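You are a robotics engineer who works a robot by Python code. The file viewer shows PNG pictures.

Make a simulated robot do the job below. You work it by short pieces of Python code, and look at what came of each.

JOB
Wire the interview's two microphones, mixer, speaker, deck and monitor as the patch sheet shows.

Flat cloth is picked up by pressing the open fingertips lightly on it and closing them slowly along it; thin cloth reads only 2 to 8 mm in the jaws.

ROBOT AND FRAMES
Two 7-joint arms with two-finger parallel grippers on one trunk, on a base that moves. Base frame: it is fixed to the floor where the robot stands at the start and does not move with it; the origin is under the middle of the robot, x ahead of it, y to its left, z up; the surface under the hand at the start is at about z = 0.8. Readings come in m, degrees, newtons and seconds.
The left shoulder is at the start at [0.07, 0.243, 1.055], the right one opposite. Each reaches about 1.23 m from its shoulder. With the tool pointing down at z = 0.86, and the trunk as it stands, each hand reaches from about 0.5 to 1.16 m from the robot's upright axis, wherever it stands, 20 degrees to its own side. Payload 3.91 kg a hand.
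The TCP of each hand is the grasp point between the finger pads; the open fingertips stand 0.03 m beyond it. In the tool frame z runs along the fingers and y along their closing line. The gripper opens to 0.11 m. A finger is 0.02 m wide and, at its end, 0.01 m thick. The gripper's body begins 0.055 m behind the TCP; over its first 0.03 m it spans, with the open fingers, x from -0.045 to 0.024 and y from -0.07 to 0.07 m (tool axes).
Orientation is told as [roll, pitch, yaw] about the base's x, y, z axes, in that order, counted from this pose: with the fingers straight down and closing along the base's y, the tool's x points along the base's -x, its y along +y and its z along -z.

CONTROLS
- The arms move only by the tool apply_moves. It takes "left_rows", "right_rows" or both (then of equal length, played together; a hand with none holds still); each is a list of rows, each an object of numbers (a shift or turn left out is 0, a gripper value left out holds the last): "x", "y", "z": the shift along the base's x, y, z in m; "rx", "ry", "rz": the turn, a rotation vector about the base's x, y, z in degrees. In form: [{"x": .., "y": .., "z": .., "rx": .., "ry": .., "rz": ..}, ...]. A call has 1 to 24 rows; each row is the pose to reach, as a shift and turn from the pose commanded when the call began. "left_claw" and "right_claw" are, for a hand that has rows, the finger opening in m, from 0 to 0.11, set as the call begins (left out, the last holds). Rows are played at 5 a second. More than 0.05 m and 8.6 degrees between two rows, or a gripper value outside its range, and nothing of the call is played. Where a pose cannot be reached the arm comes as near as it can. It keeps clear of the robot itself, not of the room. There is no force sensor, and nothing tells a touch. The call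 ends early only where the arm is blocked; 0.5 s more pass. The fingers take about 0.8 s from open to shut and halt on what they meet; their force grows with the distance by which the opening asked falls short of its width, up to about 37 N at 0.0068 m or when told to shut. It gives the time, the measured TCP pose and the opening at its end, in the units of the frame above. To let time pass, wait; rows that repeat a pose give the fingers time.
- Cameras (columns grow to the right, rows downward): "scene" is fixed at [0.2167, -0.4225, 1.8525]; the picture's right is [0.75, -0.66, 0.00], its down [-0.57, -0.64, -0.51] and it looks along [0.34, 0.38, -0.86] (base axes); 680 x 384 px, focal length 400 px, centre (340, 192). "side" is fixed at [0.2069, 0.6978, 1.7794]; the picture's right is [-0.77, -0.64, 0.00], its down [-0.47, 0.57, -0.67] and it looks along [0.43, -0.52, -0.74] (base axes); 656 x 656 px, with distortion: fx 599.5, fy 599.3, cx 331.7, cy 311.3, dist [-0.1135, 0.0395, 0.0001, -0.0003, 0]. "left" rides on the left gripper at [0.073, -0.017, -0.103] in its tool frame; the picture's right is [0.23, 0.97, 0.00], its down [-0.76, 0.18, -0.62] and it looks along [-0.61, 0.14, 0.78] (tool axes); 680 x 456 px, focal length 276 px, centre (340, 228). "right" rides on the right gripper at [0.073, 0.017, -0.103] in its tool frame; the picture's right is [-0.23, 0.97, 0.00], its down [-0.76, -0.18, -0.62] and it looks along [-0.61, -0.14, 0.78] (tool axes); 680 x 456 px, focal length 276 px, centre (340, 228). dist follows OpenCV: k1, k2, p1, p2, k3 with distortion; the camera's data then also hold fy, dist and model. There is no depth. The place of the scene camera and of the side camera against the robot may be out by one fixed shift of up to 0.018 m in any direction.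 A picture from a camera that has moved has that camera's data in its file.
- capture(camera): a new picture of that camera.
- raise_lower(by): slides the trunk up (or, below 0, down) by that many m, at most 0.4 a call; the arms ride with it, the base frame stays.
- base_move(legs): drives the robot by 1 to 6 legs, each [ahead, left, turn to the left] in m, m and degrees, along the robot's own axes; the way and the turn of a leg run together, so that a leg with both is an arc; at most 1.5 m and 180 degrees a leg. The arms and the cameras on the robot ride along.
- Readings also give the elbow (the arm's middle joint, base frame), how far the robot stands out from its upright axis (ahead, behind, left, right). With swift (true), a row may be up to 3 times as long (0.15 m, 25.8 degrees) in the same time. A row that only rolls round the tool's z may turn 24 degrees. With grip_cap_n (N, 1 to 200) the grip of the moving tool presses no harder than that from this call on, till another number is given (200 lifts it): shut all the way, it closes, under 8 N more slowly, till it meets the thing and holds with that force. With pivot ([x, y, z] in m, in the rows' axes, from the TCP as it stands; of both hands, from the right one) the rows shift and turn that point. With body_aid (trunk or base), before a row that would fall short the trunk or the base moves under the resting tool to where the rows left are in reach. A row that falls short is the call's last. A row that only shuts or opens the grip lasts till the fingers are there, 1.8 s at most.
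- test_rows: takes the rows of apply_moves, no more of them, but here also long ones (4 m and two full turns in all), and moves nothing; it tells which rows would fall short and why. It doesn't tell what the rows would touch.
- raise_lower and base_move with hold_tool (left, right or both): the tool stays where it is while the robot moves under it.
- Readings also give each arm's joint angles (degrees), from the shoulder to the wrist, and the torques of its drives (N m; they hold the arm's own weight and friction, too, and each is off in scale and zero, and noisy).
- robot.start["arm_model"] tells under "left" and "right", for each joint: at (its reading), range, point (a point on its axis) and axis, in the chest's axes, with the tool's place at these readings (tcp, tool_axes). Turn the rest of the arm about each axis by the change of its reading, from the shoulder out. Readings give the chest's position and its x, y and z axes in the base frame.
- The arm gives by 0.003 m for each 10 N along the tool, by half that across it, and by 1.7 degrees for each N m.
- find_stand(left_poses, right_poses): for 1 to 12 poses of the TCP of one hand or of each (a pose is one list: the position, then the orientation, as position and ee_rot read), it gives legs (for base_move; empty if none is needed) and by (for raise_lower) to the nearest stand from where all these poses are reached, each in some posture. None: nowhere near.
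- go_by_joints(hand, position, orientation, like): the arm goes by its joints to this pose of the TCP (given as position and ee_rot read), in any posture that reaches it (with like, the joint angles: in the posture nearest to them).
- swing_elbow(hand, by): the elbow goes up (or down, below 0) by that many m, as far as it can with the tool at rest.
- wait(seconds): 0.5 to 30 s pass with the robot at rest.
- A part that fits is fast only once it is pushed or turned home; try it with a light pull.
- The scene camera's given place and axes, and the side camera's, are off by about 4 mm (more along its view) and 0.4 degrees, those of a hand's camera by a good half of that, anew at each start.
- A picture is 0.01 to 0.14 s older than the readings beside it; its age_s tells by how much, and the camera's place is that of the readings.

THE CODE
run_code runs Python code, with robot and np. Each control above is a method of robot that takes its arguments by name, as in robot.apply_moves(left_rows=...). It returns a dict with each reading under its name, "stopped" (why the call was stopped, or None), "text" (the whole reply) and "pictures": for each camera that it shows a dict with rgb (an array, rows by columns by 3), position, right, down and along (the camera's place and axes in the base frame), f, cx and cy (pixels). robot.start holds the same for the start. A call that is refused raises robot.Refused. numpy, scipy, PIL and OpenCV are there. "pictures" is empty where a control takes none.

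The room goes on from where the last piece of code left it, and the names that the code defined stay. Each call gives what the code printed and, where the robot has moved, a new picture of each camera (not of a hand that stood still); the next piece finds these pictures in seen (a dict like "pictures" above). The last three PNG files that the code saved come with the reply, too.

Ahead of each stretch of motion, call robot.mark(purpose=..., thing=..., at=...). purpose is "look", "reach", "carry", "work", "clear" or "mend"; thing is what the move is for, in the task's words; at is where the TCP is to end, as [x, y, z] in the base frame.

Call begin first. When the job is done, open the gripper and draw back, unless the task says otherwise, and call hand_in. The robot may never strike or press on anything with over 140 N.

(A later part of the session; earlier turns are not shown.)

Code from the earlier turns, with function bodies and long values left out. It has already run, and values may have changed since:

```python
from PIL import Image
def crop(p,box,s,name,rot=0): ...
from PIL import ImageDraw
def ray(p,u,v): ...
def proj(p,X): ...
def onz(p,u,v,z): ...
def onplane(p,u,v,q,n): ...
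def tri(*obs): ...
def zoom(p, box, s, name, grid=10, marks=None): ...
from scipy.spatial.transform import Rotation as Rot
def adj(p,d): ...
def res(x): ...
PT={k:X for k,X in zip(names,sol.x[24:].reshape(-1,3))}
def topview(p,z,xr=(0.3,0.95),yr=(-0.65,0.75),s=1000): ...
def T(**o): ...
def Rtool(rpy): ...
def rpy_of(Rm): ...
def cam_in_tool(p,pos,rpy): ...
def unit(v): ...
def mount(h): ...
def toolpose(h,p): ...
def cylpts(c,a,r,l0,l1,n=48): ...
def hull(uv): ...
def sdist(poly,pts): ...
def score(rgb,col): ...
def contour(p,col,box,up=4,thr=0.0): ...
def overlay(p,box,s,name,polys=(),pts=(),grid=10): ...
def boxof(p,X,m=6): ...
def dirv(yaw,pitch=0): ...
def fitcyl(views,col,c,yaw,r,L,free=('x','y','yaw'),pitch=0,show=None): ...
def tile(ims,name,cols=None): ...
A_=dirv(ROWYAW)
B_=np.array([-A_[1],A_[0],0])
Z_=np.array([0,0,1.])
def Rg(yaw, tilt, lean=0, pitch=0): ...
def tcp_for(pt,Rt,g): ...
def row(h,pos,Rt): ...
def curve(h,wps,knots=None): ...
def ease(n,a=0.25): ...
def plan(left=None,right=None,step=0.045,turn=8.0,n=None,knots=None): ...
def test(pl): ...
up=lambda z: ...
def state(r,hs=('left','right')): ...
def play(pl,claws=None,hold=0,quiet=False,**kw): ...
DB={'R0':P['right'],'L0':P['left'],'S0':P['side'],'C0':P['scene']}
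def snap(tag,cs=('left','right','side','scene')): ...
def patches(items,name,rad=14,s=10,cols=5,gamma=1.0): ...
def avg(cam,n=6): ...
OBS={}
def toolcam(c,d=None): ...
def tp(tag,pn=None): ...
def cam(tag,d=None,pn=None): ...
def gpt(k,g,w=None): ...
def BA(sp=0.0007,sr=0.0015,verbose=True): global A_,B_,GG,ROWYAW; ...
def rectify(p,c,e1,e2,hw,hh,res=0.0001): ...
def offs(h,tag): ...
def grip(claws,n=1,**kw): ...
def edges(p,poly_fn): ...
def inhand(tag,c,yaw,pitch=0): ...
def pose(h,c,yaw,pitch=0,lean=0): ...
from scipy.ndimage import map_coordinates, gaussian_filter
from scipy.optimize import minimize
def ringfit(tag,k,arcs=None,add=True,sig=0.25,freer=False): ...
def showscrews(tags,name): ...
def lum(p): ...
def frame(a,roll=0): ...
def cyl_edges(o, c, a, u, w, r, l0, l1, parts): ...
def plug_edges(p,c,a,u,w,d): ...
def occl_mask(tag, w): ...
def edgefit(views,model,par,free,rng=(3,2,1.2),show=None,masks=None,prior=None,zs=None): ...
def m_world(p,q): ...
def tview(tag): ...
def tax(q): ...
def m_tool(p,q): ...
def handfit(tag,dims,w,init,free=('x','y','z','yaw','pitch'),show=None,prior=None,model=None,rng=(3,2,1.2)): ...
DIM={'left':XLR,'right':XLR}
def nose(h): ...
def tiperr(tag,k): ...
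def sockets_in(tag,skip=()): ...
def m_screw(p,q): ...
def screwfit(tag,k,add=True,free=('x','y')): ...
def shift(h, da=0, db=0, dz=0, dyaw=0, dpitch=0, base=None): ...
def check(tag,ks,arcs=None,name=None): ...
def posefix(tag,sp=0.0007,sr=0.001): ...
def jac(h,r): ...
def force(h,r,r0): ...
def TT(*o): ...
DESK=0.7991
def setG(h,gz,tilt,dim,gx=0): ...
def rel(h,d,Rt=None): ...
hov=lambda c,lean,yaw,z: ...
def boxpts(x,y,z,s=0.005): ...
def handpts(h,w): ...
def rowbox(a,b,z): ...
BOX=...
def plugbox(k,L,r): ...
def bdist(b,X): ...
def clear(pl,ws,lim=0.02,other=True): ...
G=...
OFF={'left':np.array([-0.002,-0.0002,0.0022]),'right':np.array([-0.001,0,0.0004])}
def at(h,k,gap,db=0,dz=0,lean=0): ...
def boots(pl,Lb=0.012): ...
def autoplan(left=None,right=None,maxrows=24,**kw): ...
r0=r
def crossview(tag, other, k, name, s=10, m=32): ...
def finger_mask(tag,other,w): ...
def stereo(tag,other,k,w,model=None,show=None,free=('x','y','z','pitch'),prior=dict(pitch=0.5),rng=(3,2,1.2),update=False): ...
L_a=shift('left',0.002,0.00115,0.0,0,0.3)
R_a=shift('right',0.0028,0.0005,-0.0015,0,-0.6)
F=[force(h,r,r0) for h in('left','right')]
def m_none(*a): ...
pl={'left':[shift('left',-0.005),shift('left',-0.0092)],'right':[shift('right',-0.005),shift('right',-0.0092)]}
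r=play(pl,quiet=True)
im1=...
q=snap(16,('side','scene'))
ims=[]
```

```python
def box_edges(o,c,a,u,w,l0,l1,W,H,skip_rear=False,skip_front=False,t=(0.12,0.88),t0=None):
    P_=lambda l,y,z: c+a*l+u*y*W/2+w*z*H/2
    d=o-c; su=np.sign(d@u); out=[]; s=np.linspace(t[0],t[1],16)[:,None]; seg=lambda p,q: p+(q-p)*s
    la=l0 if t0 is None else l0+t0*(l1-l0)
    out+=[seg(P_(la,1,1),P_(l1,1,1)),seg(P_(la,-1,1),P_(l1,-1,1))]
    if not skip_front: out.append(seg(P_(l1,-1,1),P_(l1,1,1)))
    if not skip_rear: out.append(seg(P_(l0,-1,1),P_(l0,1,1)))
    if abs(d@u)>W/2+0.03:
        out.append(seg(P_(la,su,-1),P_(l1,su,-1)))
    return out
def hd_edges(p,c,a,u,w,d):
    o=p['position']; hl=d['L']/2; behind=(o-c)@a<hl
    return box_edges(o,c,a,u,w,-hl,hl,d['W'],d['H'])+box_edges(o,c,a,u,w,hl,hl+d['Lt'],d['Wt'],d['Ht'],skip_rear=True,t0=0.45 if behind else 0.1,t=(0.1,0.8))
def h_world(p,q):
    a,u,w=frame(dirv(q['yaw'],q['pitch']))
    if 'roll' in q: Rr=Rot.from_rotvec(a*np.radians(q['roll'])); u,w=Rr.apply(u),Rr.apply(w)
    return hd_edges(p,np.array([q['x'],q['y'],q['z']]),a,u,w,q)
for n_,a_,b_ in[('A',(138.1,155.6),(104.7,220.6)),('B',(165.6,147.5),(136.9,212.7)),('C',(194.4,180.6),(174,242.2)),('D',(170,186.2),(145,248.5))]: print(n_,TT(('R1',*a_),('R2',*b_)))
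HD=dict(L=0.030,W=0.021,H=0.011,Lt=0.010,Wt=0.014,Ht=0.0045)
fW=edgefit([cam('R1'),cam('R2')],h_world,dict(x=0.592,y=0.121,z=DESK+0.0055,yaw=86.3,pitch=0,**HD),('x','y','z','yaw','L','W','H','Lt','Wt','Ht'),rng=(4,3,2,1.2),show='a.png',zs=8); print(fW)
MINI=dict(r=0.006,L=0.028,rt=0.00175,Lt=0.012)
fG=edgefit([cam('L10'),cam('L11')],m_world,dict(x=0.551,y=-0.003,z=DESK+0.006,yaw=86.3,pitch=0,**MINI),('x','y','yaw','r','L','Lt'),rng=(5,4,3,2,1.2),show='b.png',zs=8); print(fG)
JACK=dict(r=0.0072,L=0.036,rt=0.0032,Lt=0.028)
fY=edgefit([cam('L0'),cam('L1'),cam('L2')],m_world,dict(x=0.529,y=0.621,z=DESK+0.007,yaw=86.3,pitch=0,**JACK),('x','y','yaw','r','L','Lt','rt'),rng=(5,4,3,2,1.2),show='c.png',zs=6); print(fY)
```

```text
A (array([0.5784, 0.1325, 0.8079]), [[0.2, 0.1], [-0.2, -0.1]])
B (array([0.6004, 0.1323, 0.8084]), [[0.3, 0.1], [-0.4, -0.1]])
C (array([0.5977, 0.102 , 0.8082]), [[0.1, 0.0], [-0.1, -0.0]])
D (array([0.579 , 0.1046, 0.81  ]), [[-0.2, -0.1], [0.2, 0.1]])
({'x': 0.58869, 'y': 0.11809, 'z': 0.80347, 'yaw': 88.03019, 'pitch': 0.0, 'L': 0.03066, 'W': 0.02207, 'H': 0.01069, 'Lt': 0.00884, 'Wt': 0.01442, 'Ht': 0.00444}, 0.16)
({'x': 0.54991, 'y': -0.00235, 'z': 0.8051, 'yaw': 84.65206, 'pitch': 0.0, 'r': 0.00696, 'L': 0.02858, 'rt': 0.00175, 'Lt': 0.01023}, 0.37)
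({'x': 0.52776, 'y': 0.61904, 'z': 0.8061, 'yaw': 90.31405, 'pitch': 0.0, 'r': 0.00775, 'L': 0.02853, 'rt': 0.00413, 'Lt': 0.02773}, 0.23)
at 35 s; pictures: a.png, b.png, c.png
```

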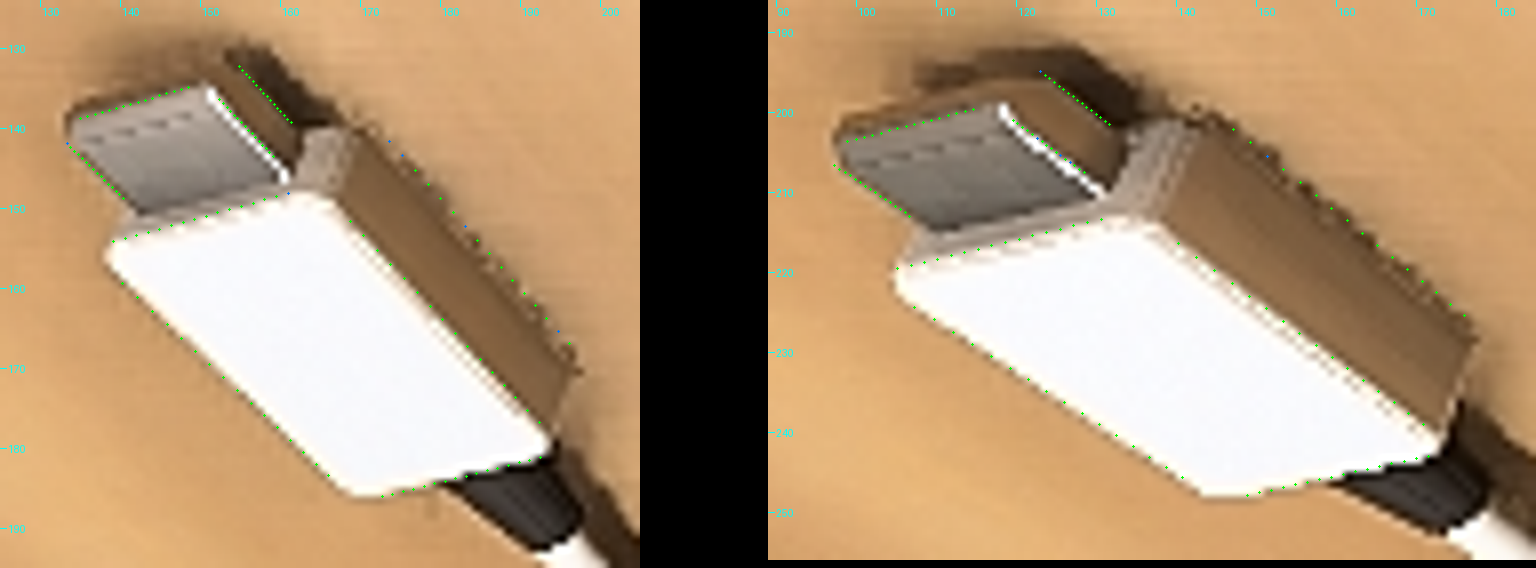

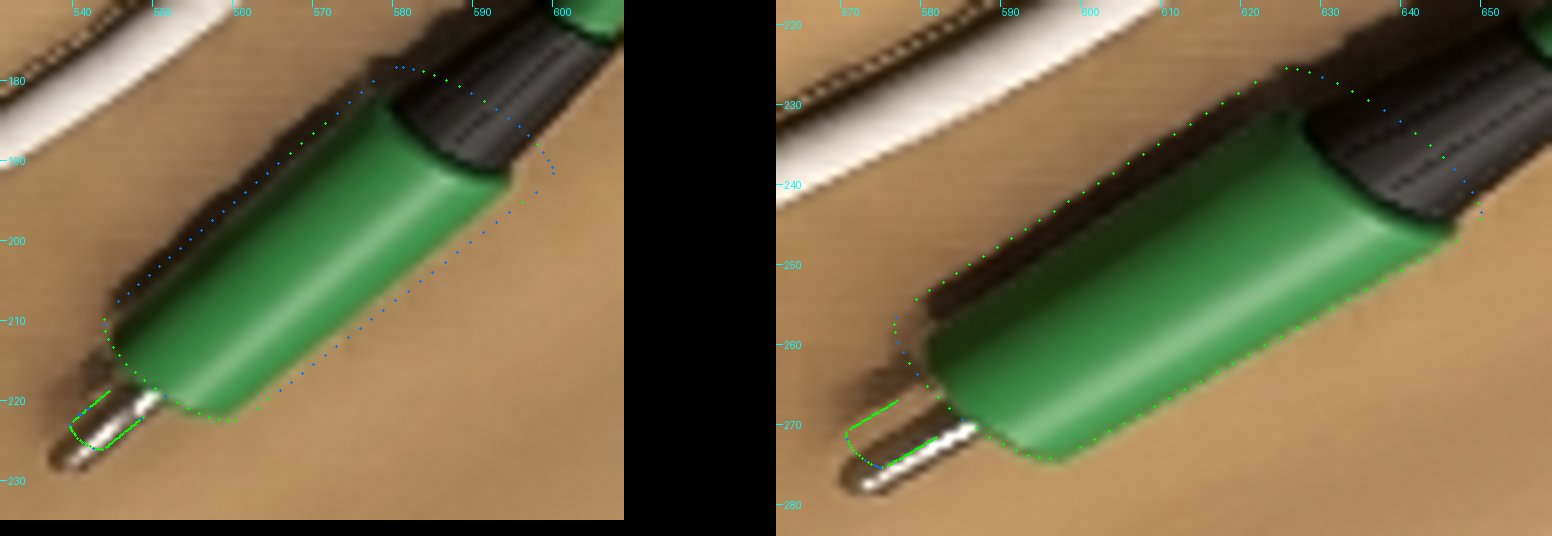

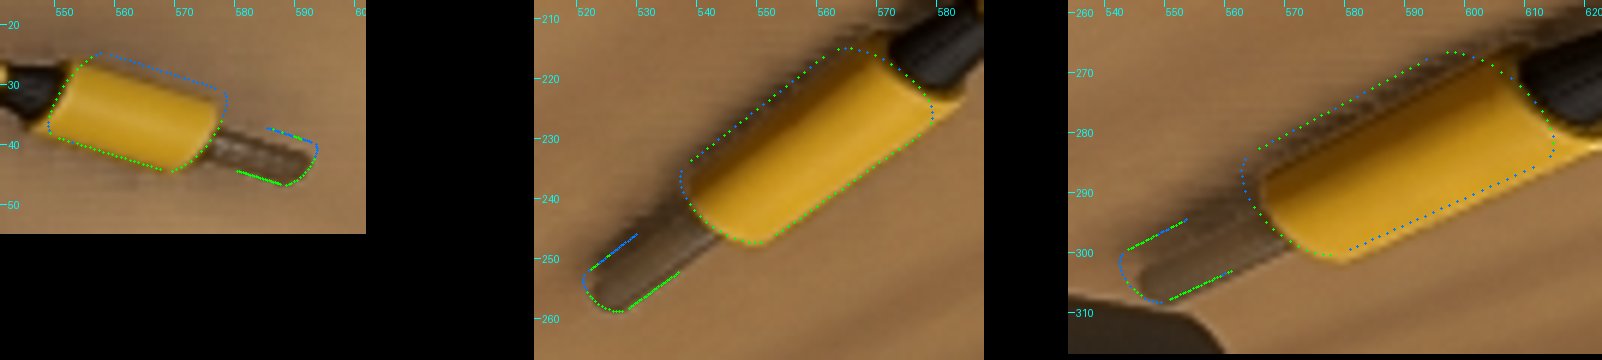

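```python
HD=dict(L=0.0305,W=0.0215,H=0.0105,Lt=0.009,Wt=0.0143,Ht=0.0045)
fWR=edgefit([cam('R0'),cam('S1')],h_world,dict(x=0.566,y=-0.315,z=DESK+0.0052,yaw=-93.7,pitch=0,**HD),('x','y','yaw'),rng=(3,2,1.2),show='a.png',zs=8); print(fWR)
GB={h:(G[h],DIM[h]) for h in G}
# grasp: fingertip's rear corner 0.7 mm over the desk
def gz_for(zaxis,tilt,gx=0,gap=0.0007): 
    t=np.radians(tilt); return 0.0294-(zaxis-gap-(0.0095-gx)*np.sin(t))/np.cos(t)
gzW=gz_for(0.0052,18,-0.002); print(gzW)
setG('left',gzW,18,HD,-0.002); setG('right',gzW,18,HD,-0.002)
WRc=np.array([fWR[0]['x'],fWR[0]['y'],DESK+0.0052]); WLc=np.array([0.589,0.028,DESK+0.0052])
pl=autoplan(left=[rel('left',[-0.012,0.002,0.04]),pose('left',(0.69,0.20,0.905),8),pose('left',(0.61,0.09,0.895),70),pose('left',WLc+[0,0.02,0.075],84)],
        right=[rel('right',[-0.012,-0.002,0.04]),pose('right',(0.68,0.02,0.895),-14),pose('right',(0.585,-0.25,0.885),-78),pose('right',WRc+up(0.045),-93.7)],step=0.047,turn=8.3)
print(len(pl['left']),test(pl)); BOX['p_guest']=plugbox('guest',0.053,0.0095); BOX['p_mic2']=plugbox('mic2',0.053,0.0095); clear(pl,dict(left=0.034,right=0.034))
print(robot.test_rows(left_rows=[row('left',*x) for x in(pl['left'][8],pl['left'][-1],pose('left',WLc,87),pose('left',(0.63,-0.15,0.87),40),at('left','vout',-0.009))],right_rows=[row('right',*x) for x in(pl['right'][8],pose('right',WRc,-93.7),pose('right',WRc+[0,-0.09,0.015],-93.7),pose('right',(0.64,-0.48,0.84),-30),at('right','monitor',-0.009,db=-0.03))])['text'])
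clear({'left':[at('left','vout',-0.009)],'right':[at('right','monitor',-0.009)]},dict(left=0.034,right=0.034))
```

```text
({'x': 0.56621, 'y': -0.31114, 'z': 0.8043, 'yaw': -92.93123, 'pitch': 0.0, 'L': 0.0305, 'W': 0.0215, 'H': 0.0105, 'Lt': 0.009, 'Wt': 0.0143, 'Ht': 0.0045}, 0.2)
0.02840499649760622
18 every row is in reach
clearances mm (row): {'left finger mics': (np.float64(14.6), 0), 'left finger p_guest': (np.float64(5.8), 0), 'left body michead': (np.float64(4.4), 0), 'left wrist michead': (np.float64(9.8), 0), 'right finger mixer': (np.float64(13.3), 0), 'right finger p_mic1': (np.float64(11.5), 0), 'right finger p_mic2': (np.float64(6.9), 0), 'hands': (np.float64(33.9), 4)}
every row is in reach
clearances mm (row): {'left finger deck': (np.float64(7.4), 0), 'left body screen': (np.float64(16.2), 0), 'right finger deck': (np.float64(7.3), 0), 'right body screen': (np.float64(16.1), 0), 'hands': (np.float64(1.7), 0)}
at 35 s; pictures: scene, side, a.png
```

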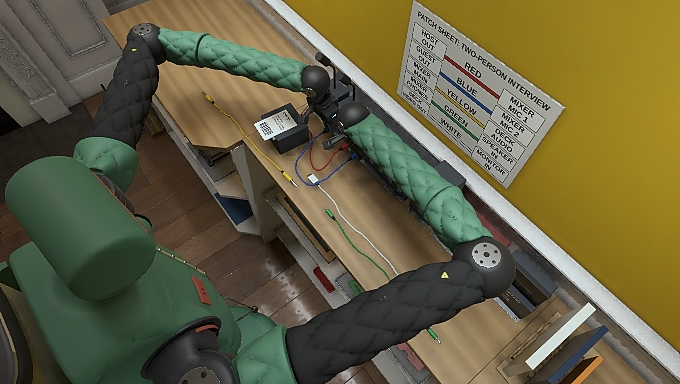

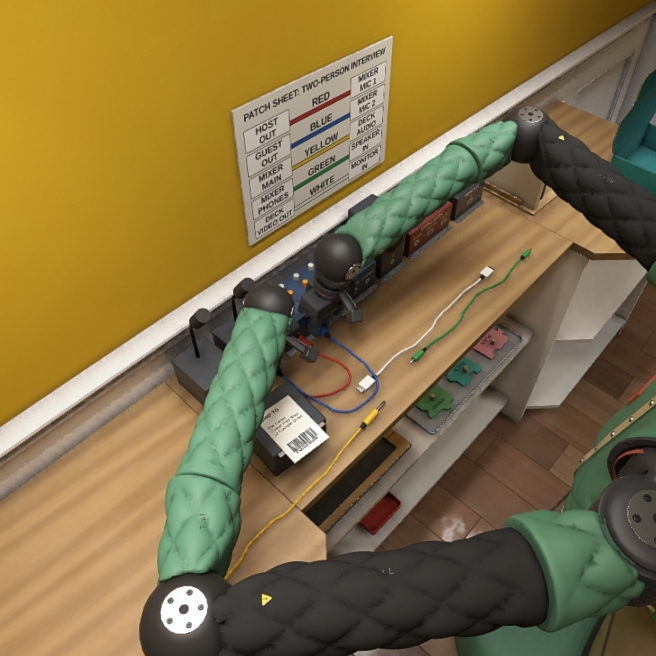

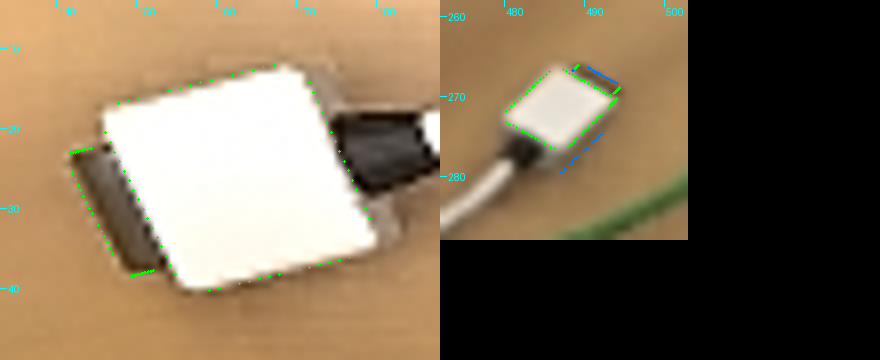

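```python
pl=autoplan(left=[rel('left',[-0.024,0.003,0.036]),pose('left',(0.685,0.20,0.90),8),pose('left',(0.61,0.09,0.895),70),pose('left',WLc+[0,0.02,0.075],84)],
        right=[rel('right',[-0.02,-0.001,0.038]),pose('right',(0.675,0.02,0.895),-14),pose('right',(0.585,-0.25,0.885),-78),pose('right',WRc+up(0.045),-93.4)],step=0.047,turn=8.3)
clear(pl,dict(left=0.034,right=0.034))
robot.mark(purpose='clear',thing='blue cable',at=pl['left'][3][0].tolist())
grip(dict(left=0.034,right=0.034),quiet=True)
robot.mark(purpose='reach',thing='white cable, right plug',at=pose('right',WRc,-93.4)[0].tolist())
r=play(pl,dict(left=0.036,right=0.036)); q=snap(17)
fWR=edgefit([cam('R17')],h_world,dict(x=WRc[0],y=WRc[1],z=WRc[2],yaw=-93.4,pitch=0,**HD),('x','y','yaw','L','W','Lt'),rng=(5,4,3,2,1.2),show='a.png',zs=8); print(fWR)
fWL=edgefit([cam('L17')],h_world,dict(x=0.589,y=0.118,z=WRc[2],yaw=88,pitch=0,**HD),('x','y','yaw'),rng=(5,4,3,2,1.2),show='b.png',zs=8); print(fWL)
```

```text
clearances mm (row): {'left finger mics': (np.float64(17.9), 0), 'left finger p_guest': (np.float64(5.4), 0), 'left body michead': (np.float64(7.7), 0), 'left wrist michead': (np.float64(13.2), 0), 'right finger mixer': (np.float64(15.3), 0), 'right finger p_mic1': (np.float64(11.5), 0), 'right finger p_mic2': (np.float64(7.0), 0), 'hands': (np.float64(33.4), 4), 'left finger printer': (np.float64(15.5), 3)}
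t 40.5 chest [0.0099, -0.0032, 1.0606] pics []
left: w=0.0362 elbow=[0.5196, 0.4356, 1.293] j=[119.4, 24.2, -117.1, 122.4, 103.8, -82.5, 172.7] tq=[43.72, -2.43, 15.82, -4.11, -0.27, -0.65, -0.45]
right: w=0.036 elbow=[0.3578, -0.6922, 1.1417] j=[108.3, 60.0, -110.4, 132.4, -91.6, 97.7, -16.0] tq=[39.36, -7.19, 9.77, -2.45, -0.43, 0.77, 0.36]
left cam-tcp=[0.5865 0.0357 0.9062] err(mm)=[-3.4  -1.86  2.66] rot err=[-0.13 -0.02 -0.21]
right cam-tcp=[ 0.5655 -0.302   0.876 ] err(mm)=[-2.32 -1.53  0.66] rot err=[0.28 0.09 0.01]
({'x': 0.5658, 'y': -0.31069, 'z': 0.8043, 'yaw': -93.18293, 'pitch': 0.0, 'L': 0.03027, 'W': 0.02057, 'H': 0.0105, 'Lt': 0.00814, 'Wt': 0.0143, 'Ht': 0.0045}, 0.1)
({'x': 0.58803, 'y': 0.1174, 'z': 0.8043, 'yaw': 94.30323, 'pitch': 0.0, 'L': 0.0305, 'W': 0.0215, 'H': 0.0105, 'Lt': 0.009, 'Wt': 0.0143, 'Ht': 0.0045}, 0.21)
at 41 s; pictures: scene, right, left, side, a.png, b.png
```

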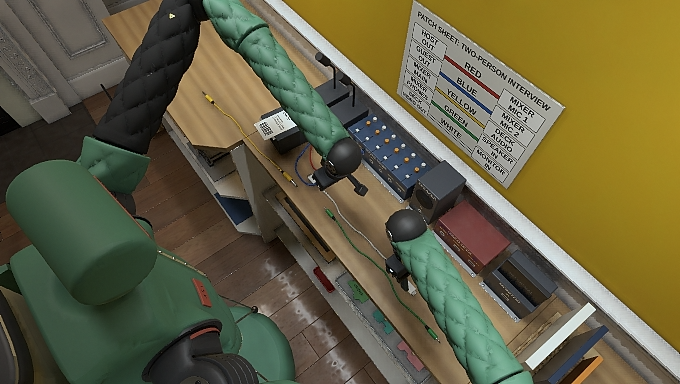

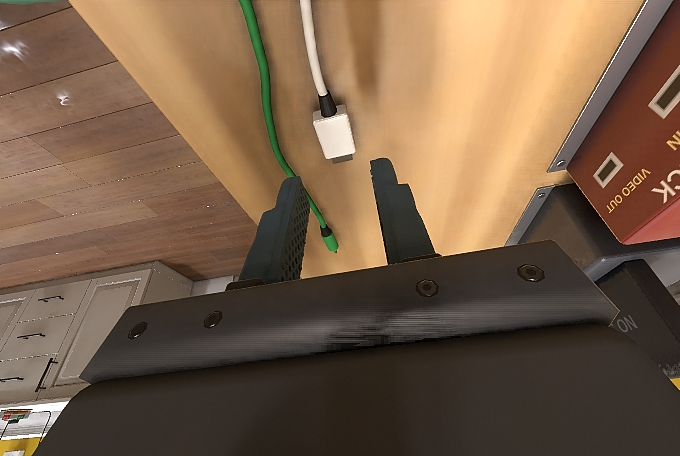

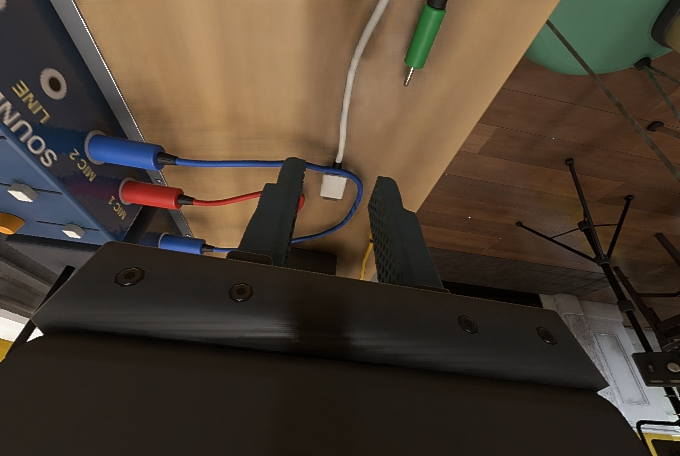

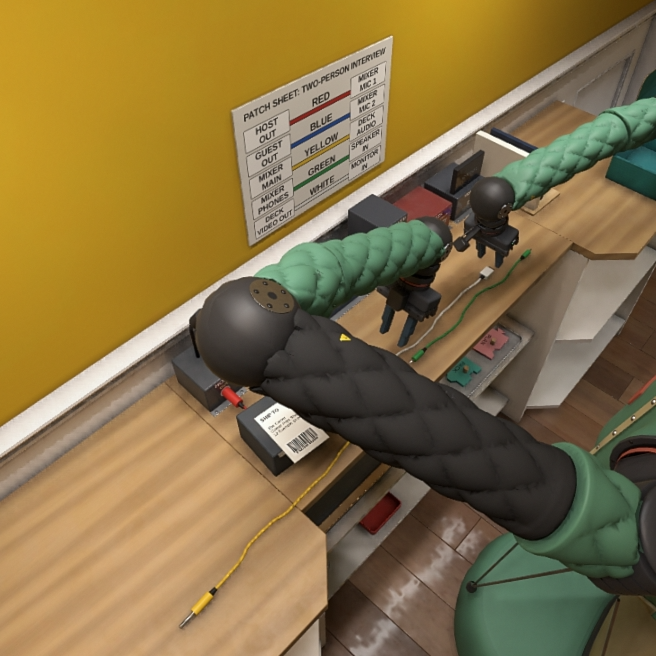

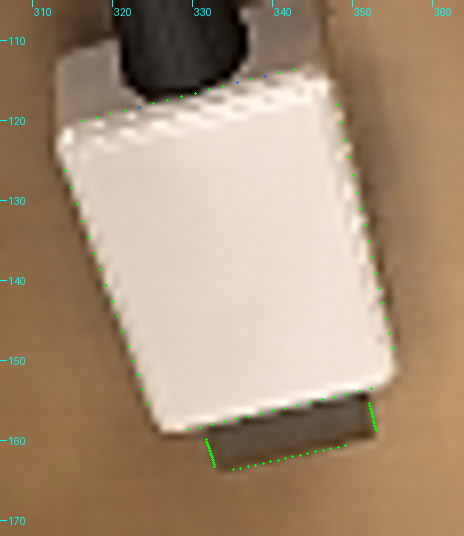

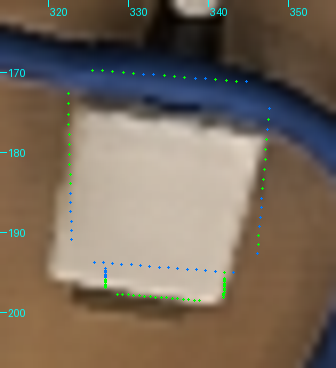

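```python
RECT=[0.0078,0.0029,0.0107,0.0062]
def rectfit(tag,k,add=True,sig=0.25,frees=False,parts='tblr',inner='tblr',rng=32):
    p=cam(tag); res=0.0001; hw=0.018; im=rectify(p,PT[k],-B_,-Z_,hw,hw,res); g=gaussian_filter(im.astype(float).mean(2),2); c0=hw/res
    sz0=np.array(RECT)/res; s_=np.linspace(-0.8,0.8,30)
    def s(x):
        sz=x[2:] if frees else sz0; tot=0
        f=lambda dx,dy: map_coordinates(g,[c0+x[1]+dy+0*s_,c0+x[0]+dx+0*s_],order=1)
        for (a,b),sg,ps in(((sz[0],sz[1]),1,inner),((sz[2],sz[3]),-1,parts)):
            for e in ps:
                k_=1 if e in 'br' else -1
                if e in 'tb': tot+=sg*np.mean(f(a*s_,k_*(b+4))-f(a*s_,k_*(b-4)))
                else: tot+=sg*np.mean(f(k_*(a+4),b*s_)-f(k_*(a-4),b*s_))
        return -tot
    best=min(([dx,dy,*sz0] for dx in range(-rng,rng+1,4) for dy in range(-rng,rng+1,4)),key=s)
    x=minimize(s,best,method='Nelder-Mead',options=dict(initial_simplex=np.array(best)+np.r_[np.zeros((1,6)),np.eye(6)*3],maxiter=3000)).x
    X=PT[k]-B_*x[0]*res-Z_*x[1]*res; uv=proj(p,X); sz=x[2:] if frees else sz0
    if add: OBS[(tag,k)]=(uv[0],uv[1],sig)
    I=Image.fromarray(np.clip(im*min(2.5,220/np.percentile(im,99)),0,255).astype(np.uint8)); d=ImageDraw.Draw(I)
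    for a,b in(sz[:2],sz[2:]): d.rectangle([c0+x[0]-a,c0+x[1]-b,c0+x[0]+a,c0+x[1]+b],outline=(0,255,0))
    d.text((3,3),f"{tag} {k} right {x[0]/10:.2f} down {x[1]/10:.2f}"+(f" {np.round(sz/10,2)}" if frees else ''))
    return I,X
tile([rectfit('R17','vout',False,frees=True)[0],rectfit('R17','vin',False,frees=True,parts='tbr',inner='tbr')[0]],'a.png')
showscrews(['R17','R11'],'b.png')
OFF['right']=offs('right','R17')
Rr=pose('right',(fWR[0]['x'],fWR[0]['y'],DESK+0.0052),-93.2)
r=play(plan(right=[Rr],step=0.02)); q=snap(18,('right',))
def h_tool(p,q):
    a=tax(q); u=unit(np.array([0,1.,0])-a*a[1]); w=np.cross(a,u)
    if w[2]>0: u,w=-u,-w
    return hd_edges(p,np.array([q['x'],q['y'],q['z']]),a,u,w,q)
HD=dict(L=0.0303,W=0.0207,H=0.0105,Lt=0.0083,Wt=0.0143,Ht=0.0045)
iniW=dict(x=-0.002,y=0,z=gzW,yaw=0,pitch=18)
g,e2=handfit('R18',HD,0.036,iniW,('x','y','z','yaw'),rng=(4,3,2,1.2),model=h_tool,show='c.png'); print(g,e2)
```

```text
t 42.1 chest [0.01, -0.0024, 1.0624] pics []
right: w=0.036 elbow=[0.3695, -0.6887, 1.1284] j=[104.6, 59.1, -112.7, 131.8, -96.1, 94.7, -14.8] tq=[42.89, -5.48, 7.06, -1.56, -0.17, 0.51, 0.58]
right cam-tcp=[ 0.5678 -0.3     0.8314] err(mm)=[-0.9  -1.53  1.41] rot err=[ 0.22  0.08 -0.32]
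{'x': -0.00097, 'y': -0.00013, 'z': 0.02569, 'yaw': -1.35417, 'pitch': 18.0, 'L': 0.0303, 'W': 0.0207, 'H': 0.0105, 'Lt': 0.0083, 'Wt': 0.0143, 'Ht': 0.0045} 0.25
at 42 s; pictures: scene, right, side, a.png, b.png, c.png
```

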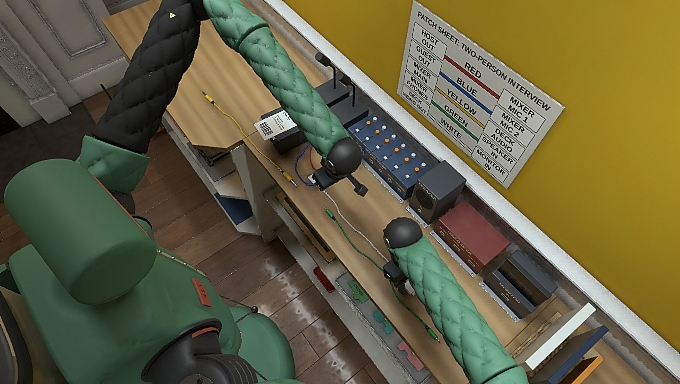

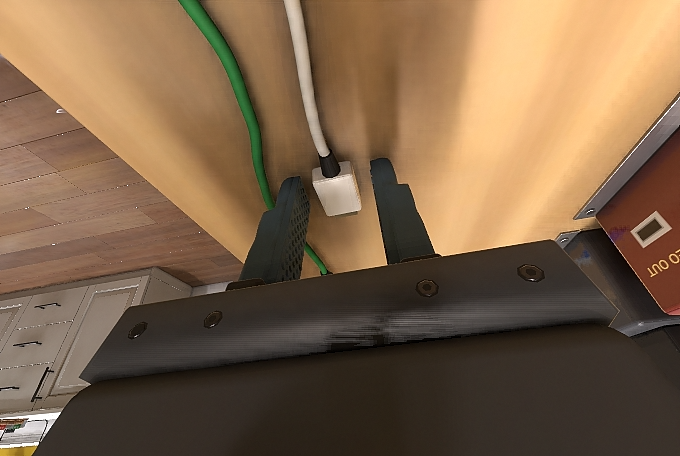

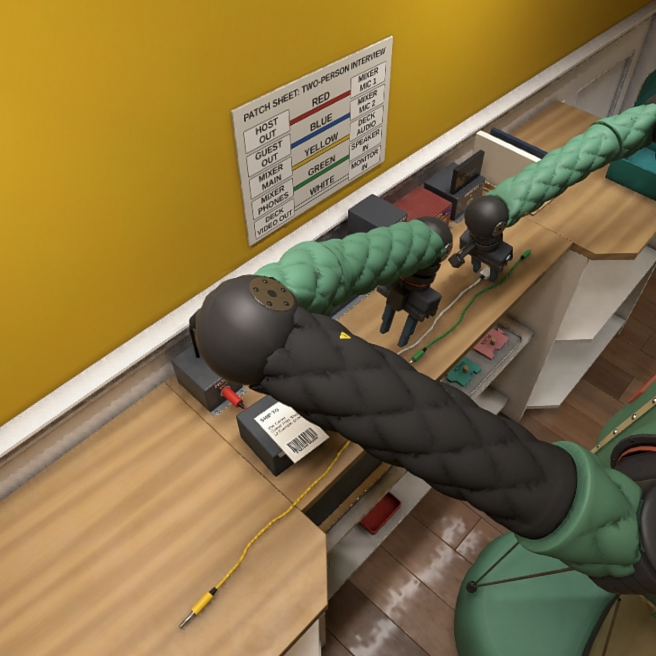

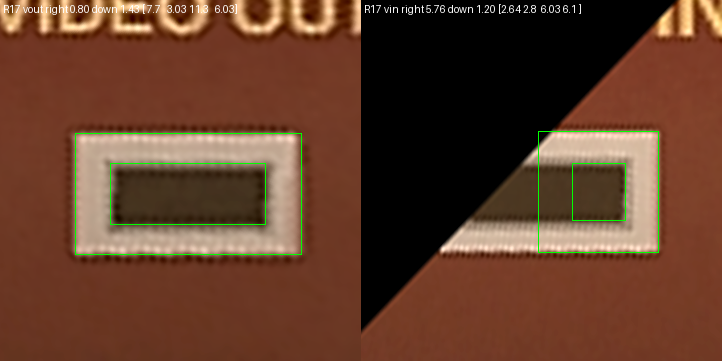

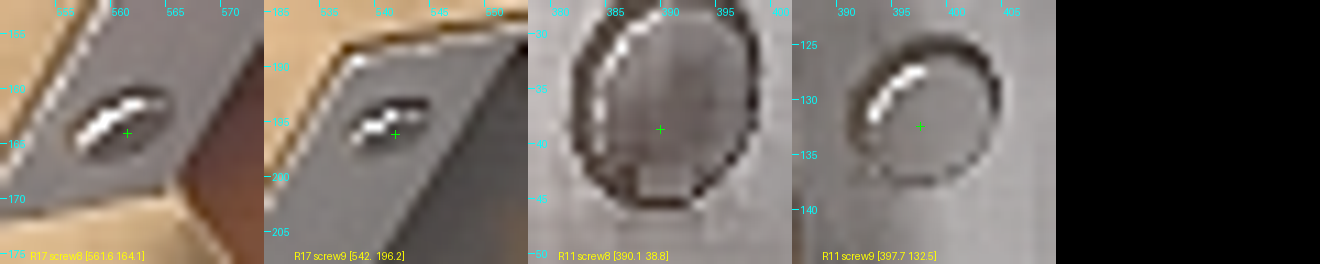

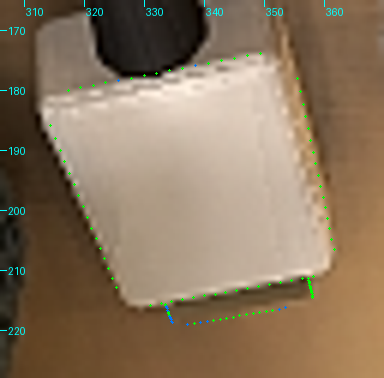

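```python
RECT[:]=[0.0077,0.003,0.0113,0.00603]
rectfit('R17','vout'); rectfit('R17','vin',parts='tbr',inner='tbr',sig=0.4); rectfit('R18','vout')
OBS[('R17','screw8')]=(560.9,163.0,0.4); OBS[('R17','screw9')]=(541.2,195.3,0.4); OBS[('R11','screw8')]=(390.6,35.6,0.6); OBS[('R11','screw9')]=(398,131.2,0.5)
r=grip(dict(right=0.0)); q=snap(19,('right',))
if 0.017<r['right_gripper_width']<0.023:
    tgt=pose('right',(fWR[0]['x']-0.003,fWR[0]['y']-0.083,DESK+0.02),-93.2)
    robot.mark(purpose='carry',thing='white cable, right plug, toward monitor in',at=tgt[0].tolist())
    r=play(plan(right=[pose('right',(fWR[0]['x']-0.001,fWR[0]['y']-0.012,DESK+0.014),-93.2),tgt],step=0.016)); q=snap(20)
    zoom(q['left'],(280,20,440,240),5,'a.png')
```

```text
t 42.6 chest [0.0103, -0.0023, 1.0623] pics []
right: w=0.0201 elbow=[0.3714, -0.6887, 1.1274] j=[104.6, 59.0, -112.7, 131.7, -96.1, 94.7, -14.8] tq=[42.35, -5.86, 7.37, -1.32, -0.09, 0.76, 0.4]
right cam-tcp=[ 0.5694 -0.2988  0.8321] err(mm)=[ 0.64 -0.26  2.07] rot err=[ 0.21 -0.05 -0.28]
t 44.8 chest [0.0087, -0.0033, 1.0611] pics []
right: w=0.0197 elbow=[0.2923, -0.7319, 1.1155] j=[107.3, 68.7, -113.7, 131.5, -98.3, 96.8, -24.8] tq=[36.11, -7.85, 7.49, -2.42, -0.36, 1.06, 0.28]
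left cam-tcp=[0.5863 0.0355 0.9063] err(mm)=[-3.58 -2.13  2.79] rot err=[-0.11 -0.03 -0.22]
right cam-tcp=[ 0.5654 -0.3806  0.8443] err(mm)=[-0.35  0.94 -0.51] rot err=[-0.22  0.12 -0.2 ]
at 45 s; pictures: scene, right, side, a.png
```

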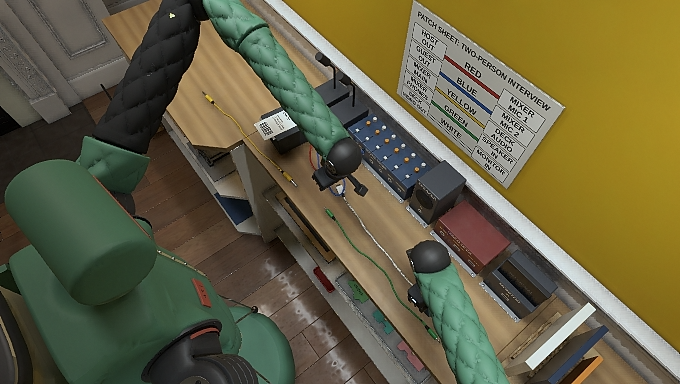

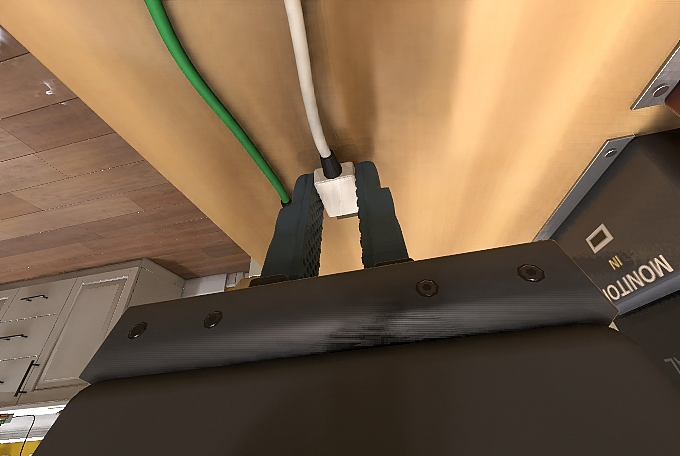

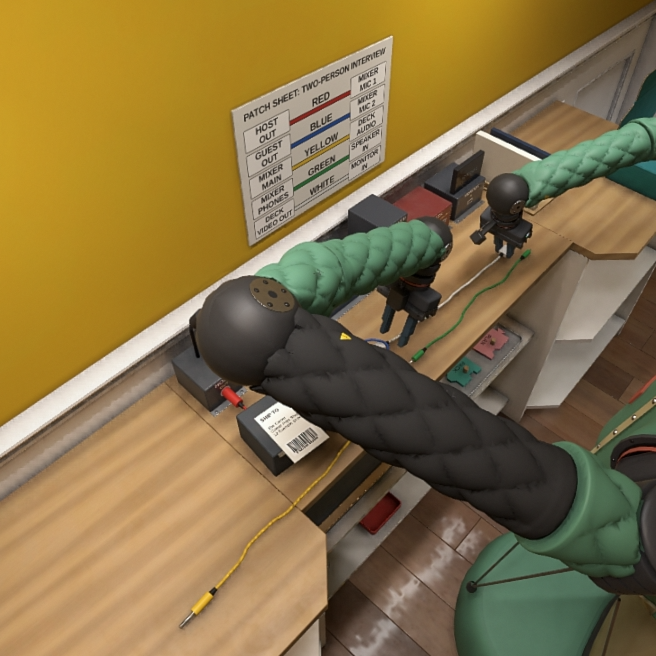

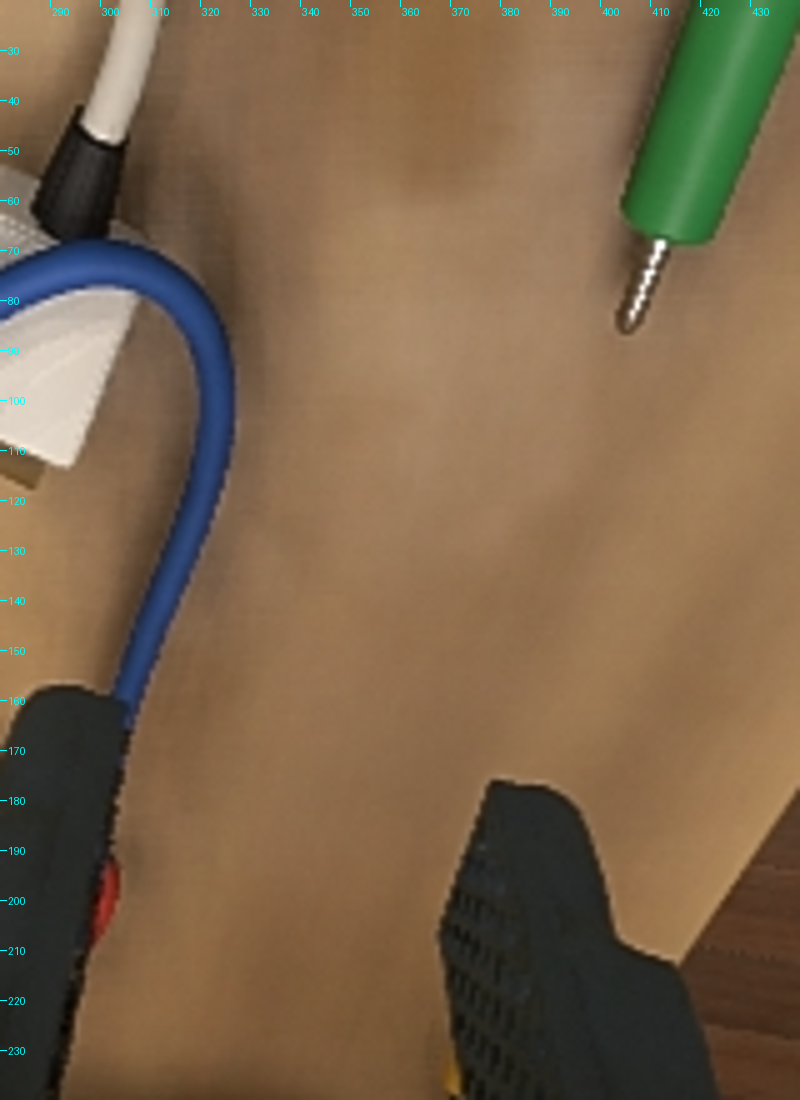

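```python
zoom(DB['L20'],(0,0,480,280),3,'a.png',20)
topview(cam('L20'),0.808,(0.5,0.8),(-0.08,0.25),3000).save('b.png')
zoom(DB['C20'],(280,130,400,240),8,'c.png')
```

```text
at 45 s; pictures: a.png, b.png, c.png
```

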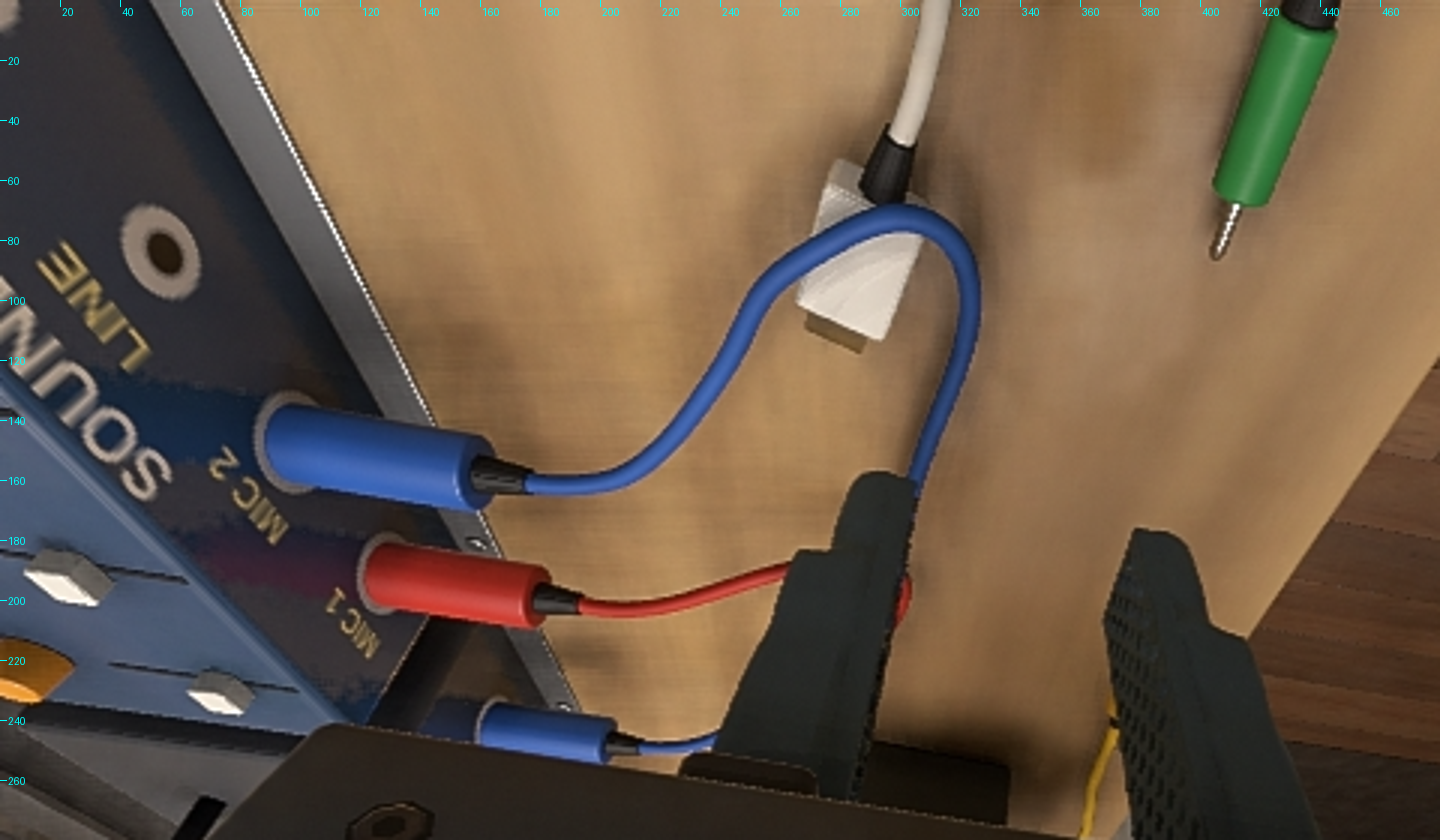

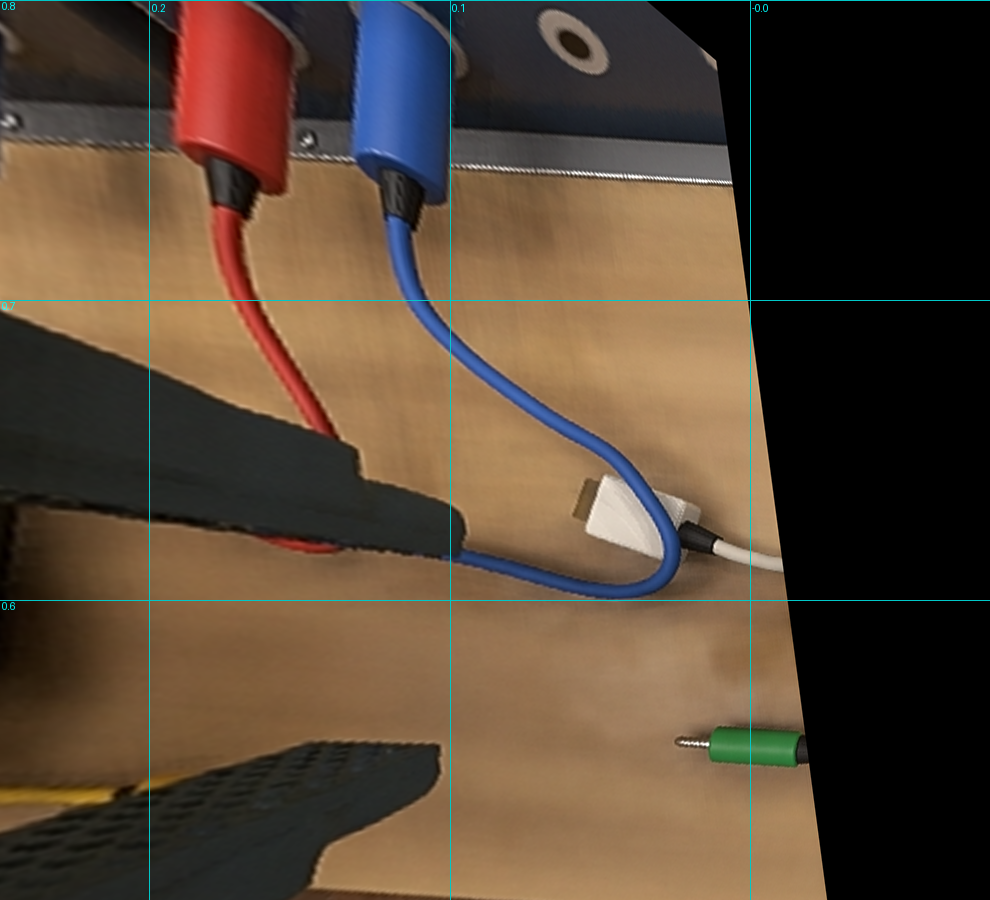

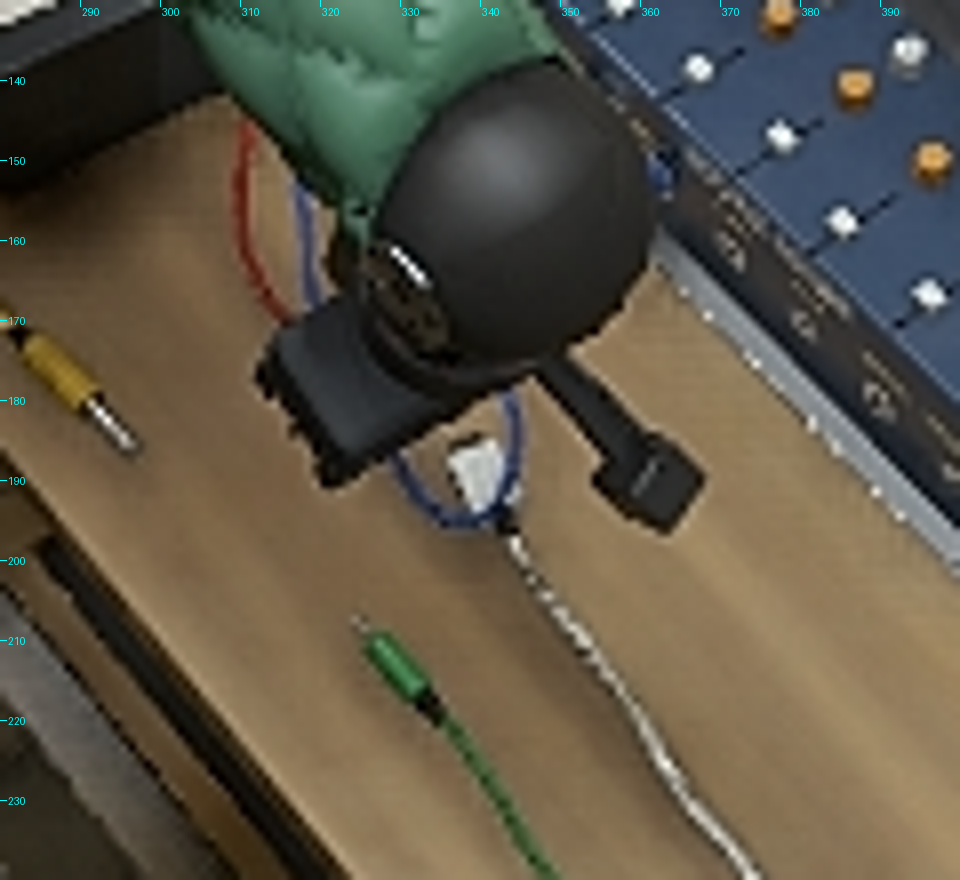

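```python
OFF['right']=np.array([-0.001,0,0.0007])
tgt=pose('right',(0.583,-0.463,DESK+0.022),-78)
robot.mark(purpose='carry',thing='white cable, right plug, toward monitor in',at=tgt[0].tolist())
r=play(plan(right=[tgt],step=0.014,turn=4)); q=snap(21)
topview(cam('L21'),0.808,(0.5,0.8),(-0.08,0.25),3000).save('b.png')
zoom(DB['C21'],(280,130,400,240),8,'c.png')
```

```text
t 46.5 chest [0.0083, -0.0038, 1.0612] pics []
right: w=0.0197 elbow=[0.2287, -0.7615, 1.0978] j=[107.7, 76.4, -113.1, 129.4, -104.8, 94.7, -49.2] tq=[28.11, -10.0, 9.14, -1.05, -0.42, 0.71, 0.35]
left cam-tcp=[0.5863 0.0356 0.9063] err(mm)=[-3.59 -1.94  2.78] rot err=[-0.12 -0.03 -0.21]
right cam-tcp=[ 0.5811 -0.453   0.8482] err(mm)=[-0.66 -0.4   1.36] rot err=[-0.2   0.   -0.22]
at 47 s; pictures: scene, right, side, b.png, c.png
```

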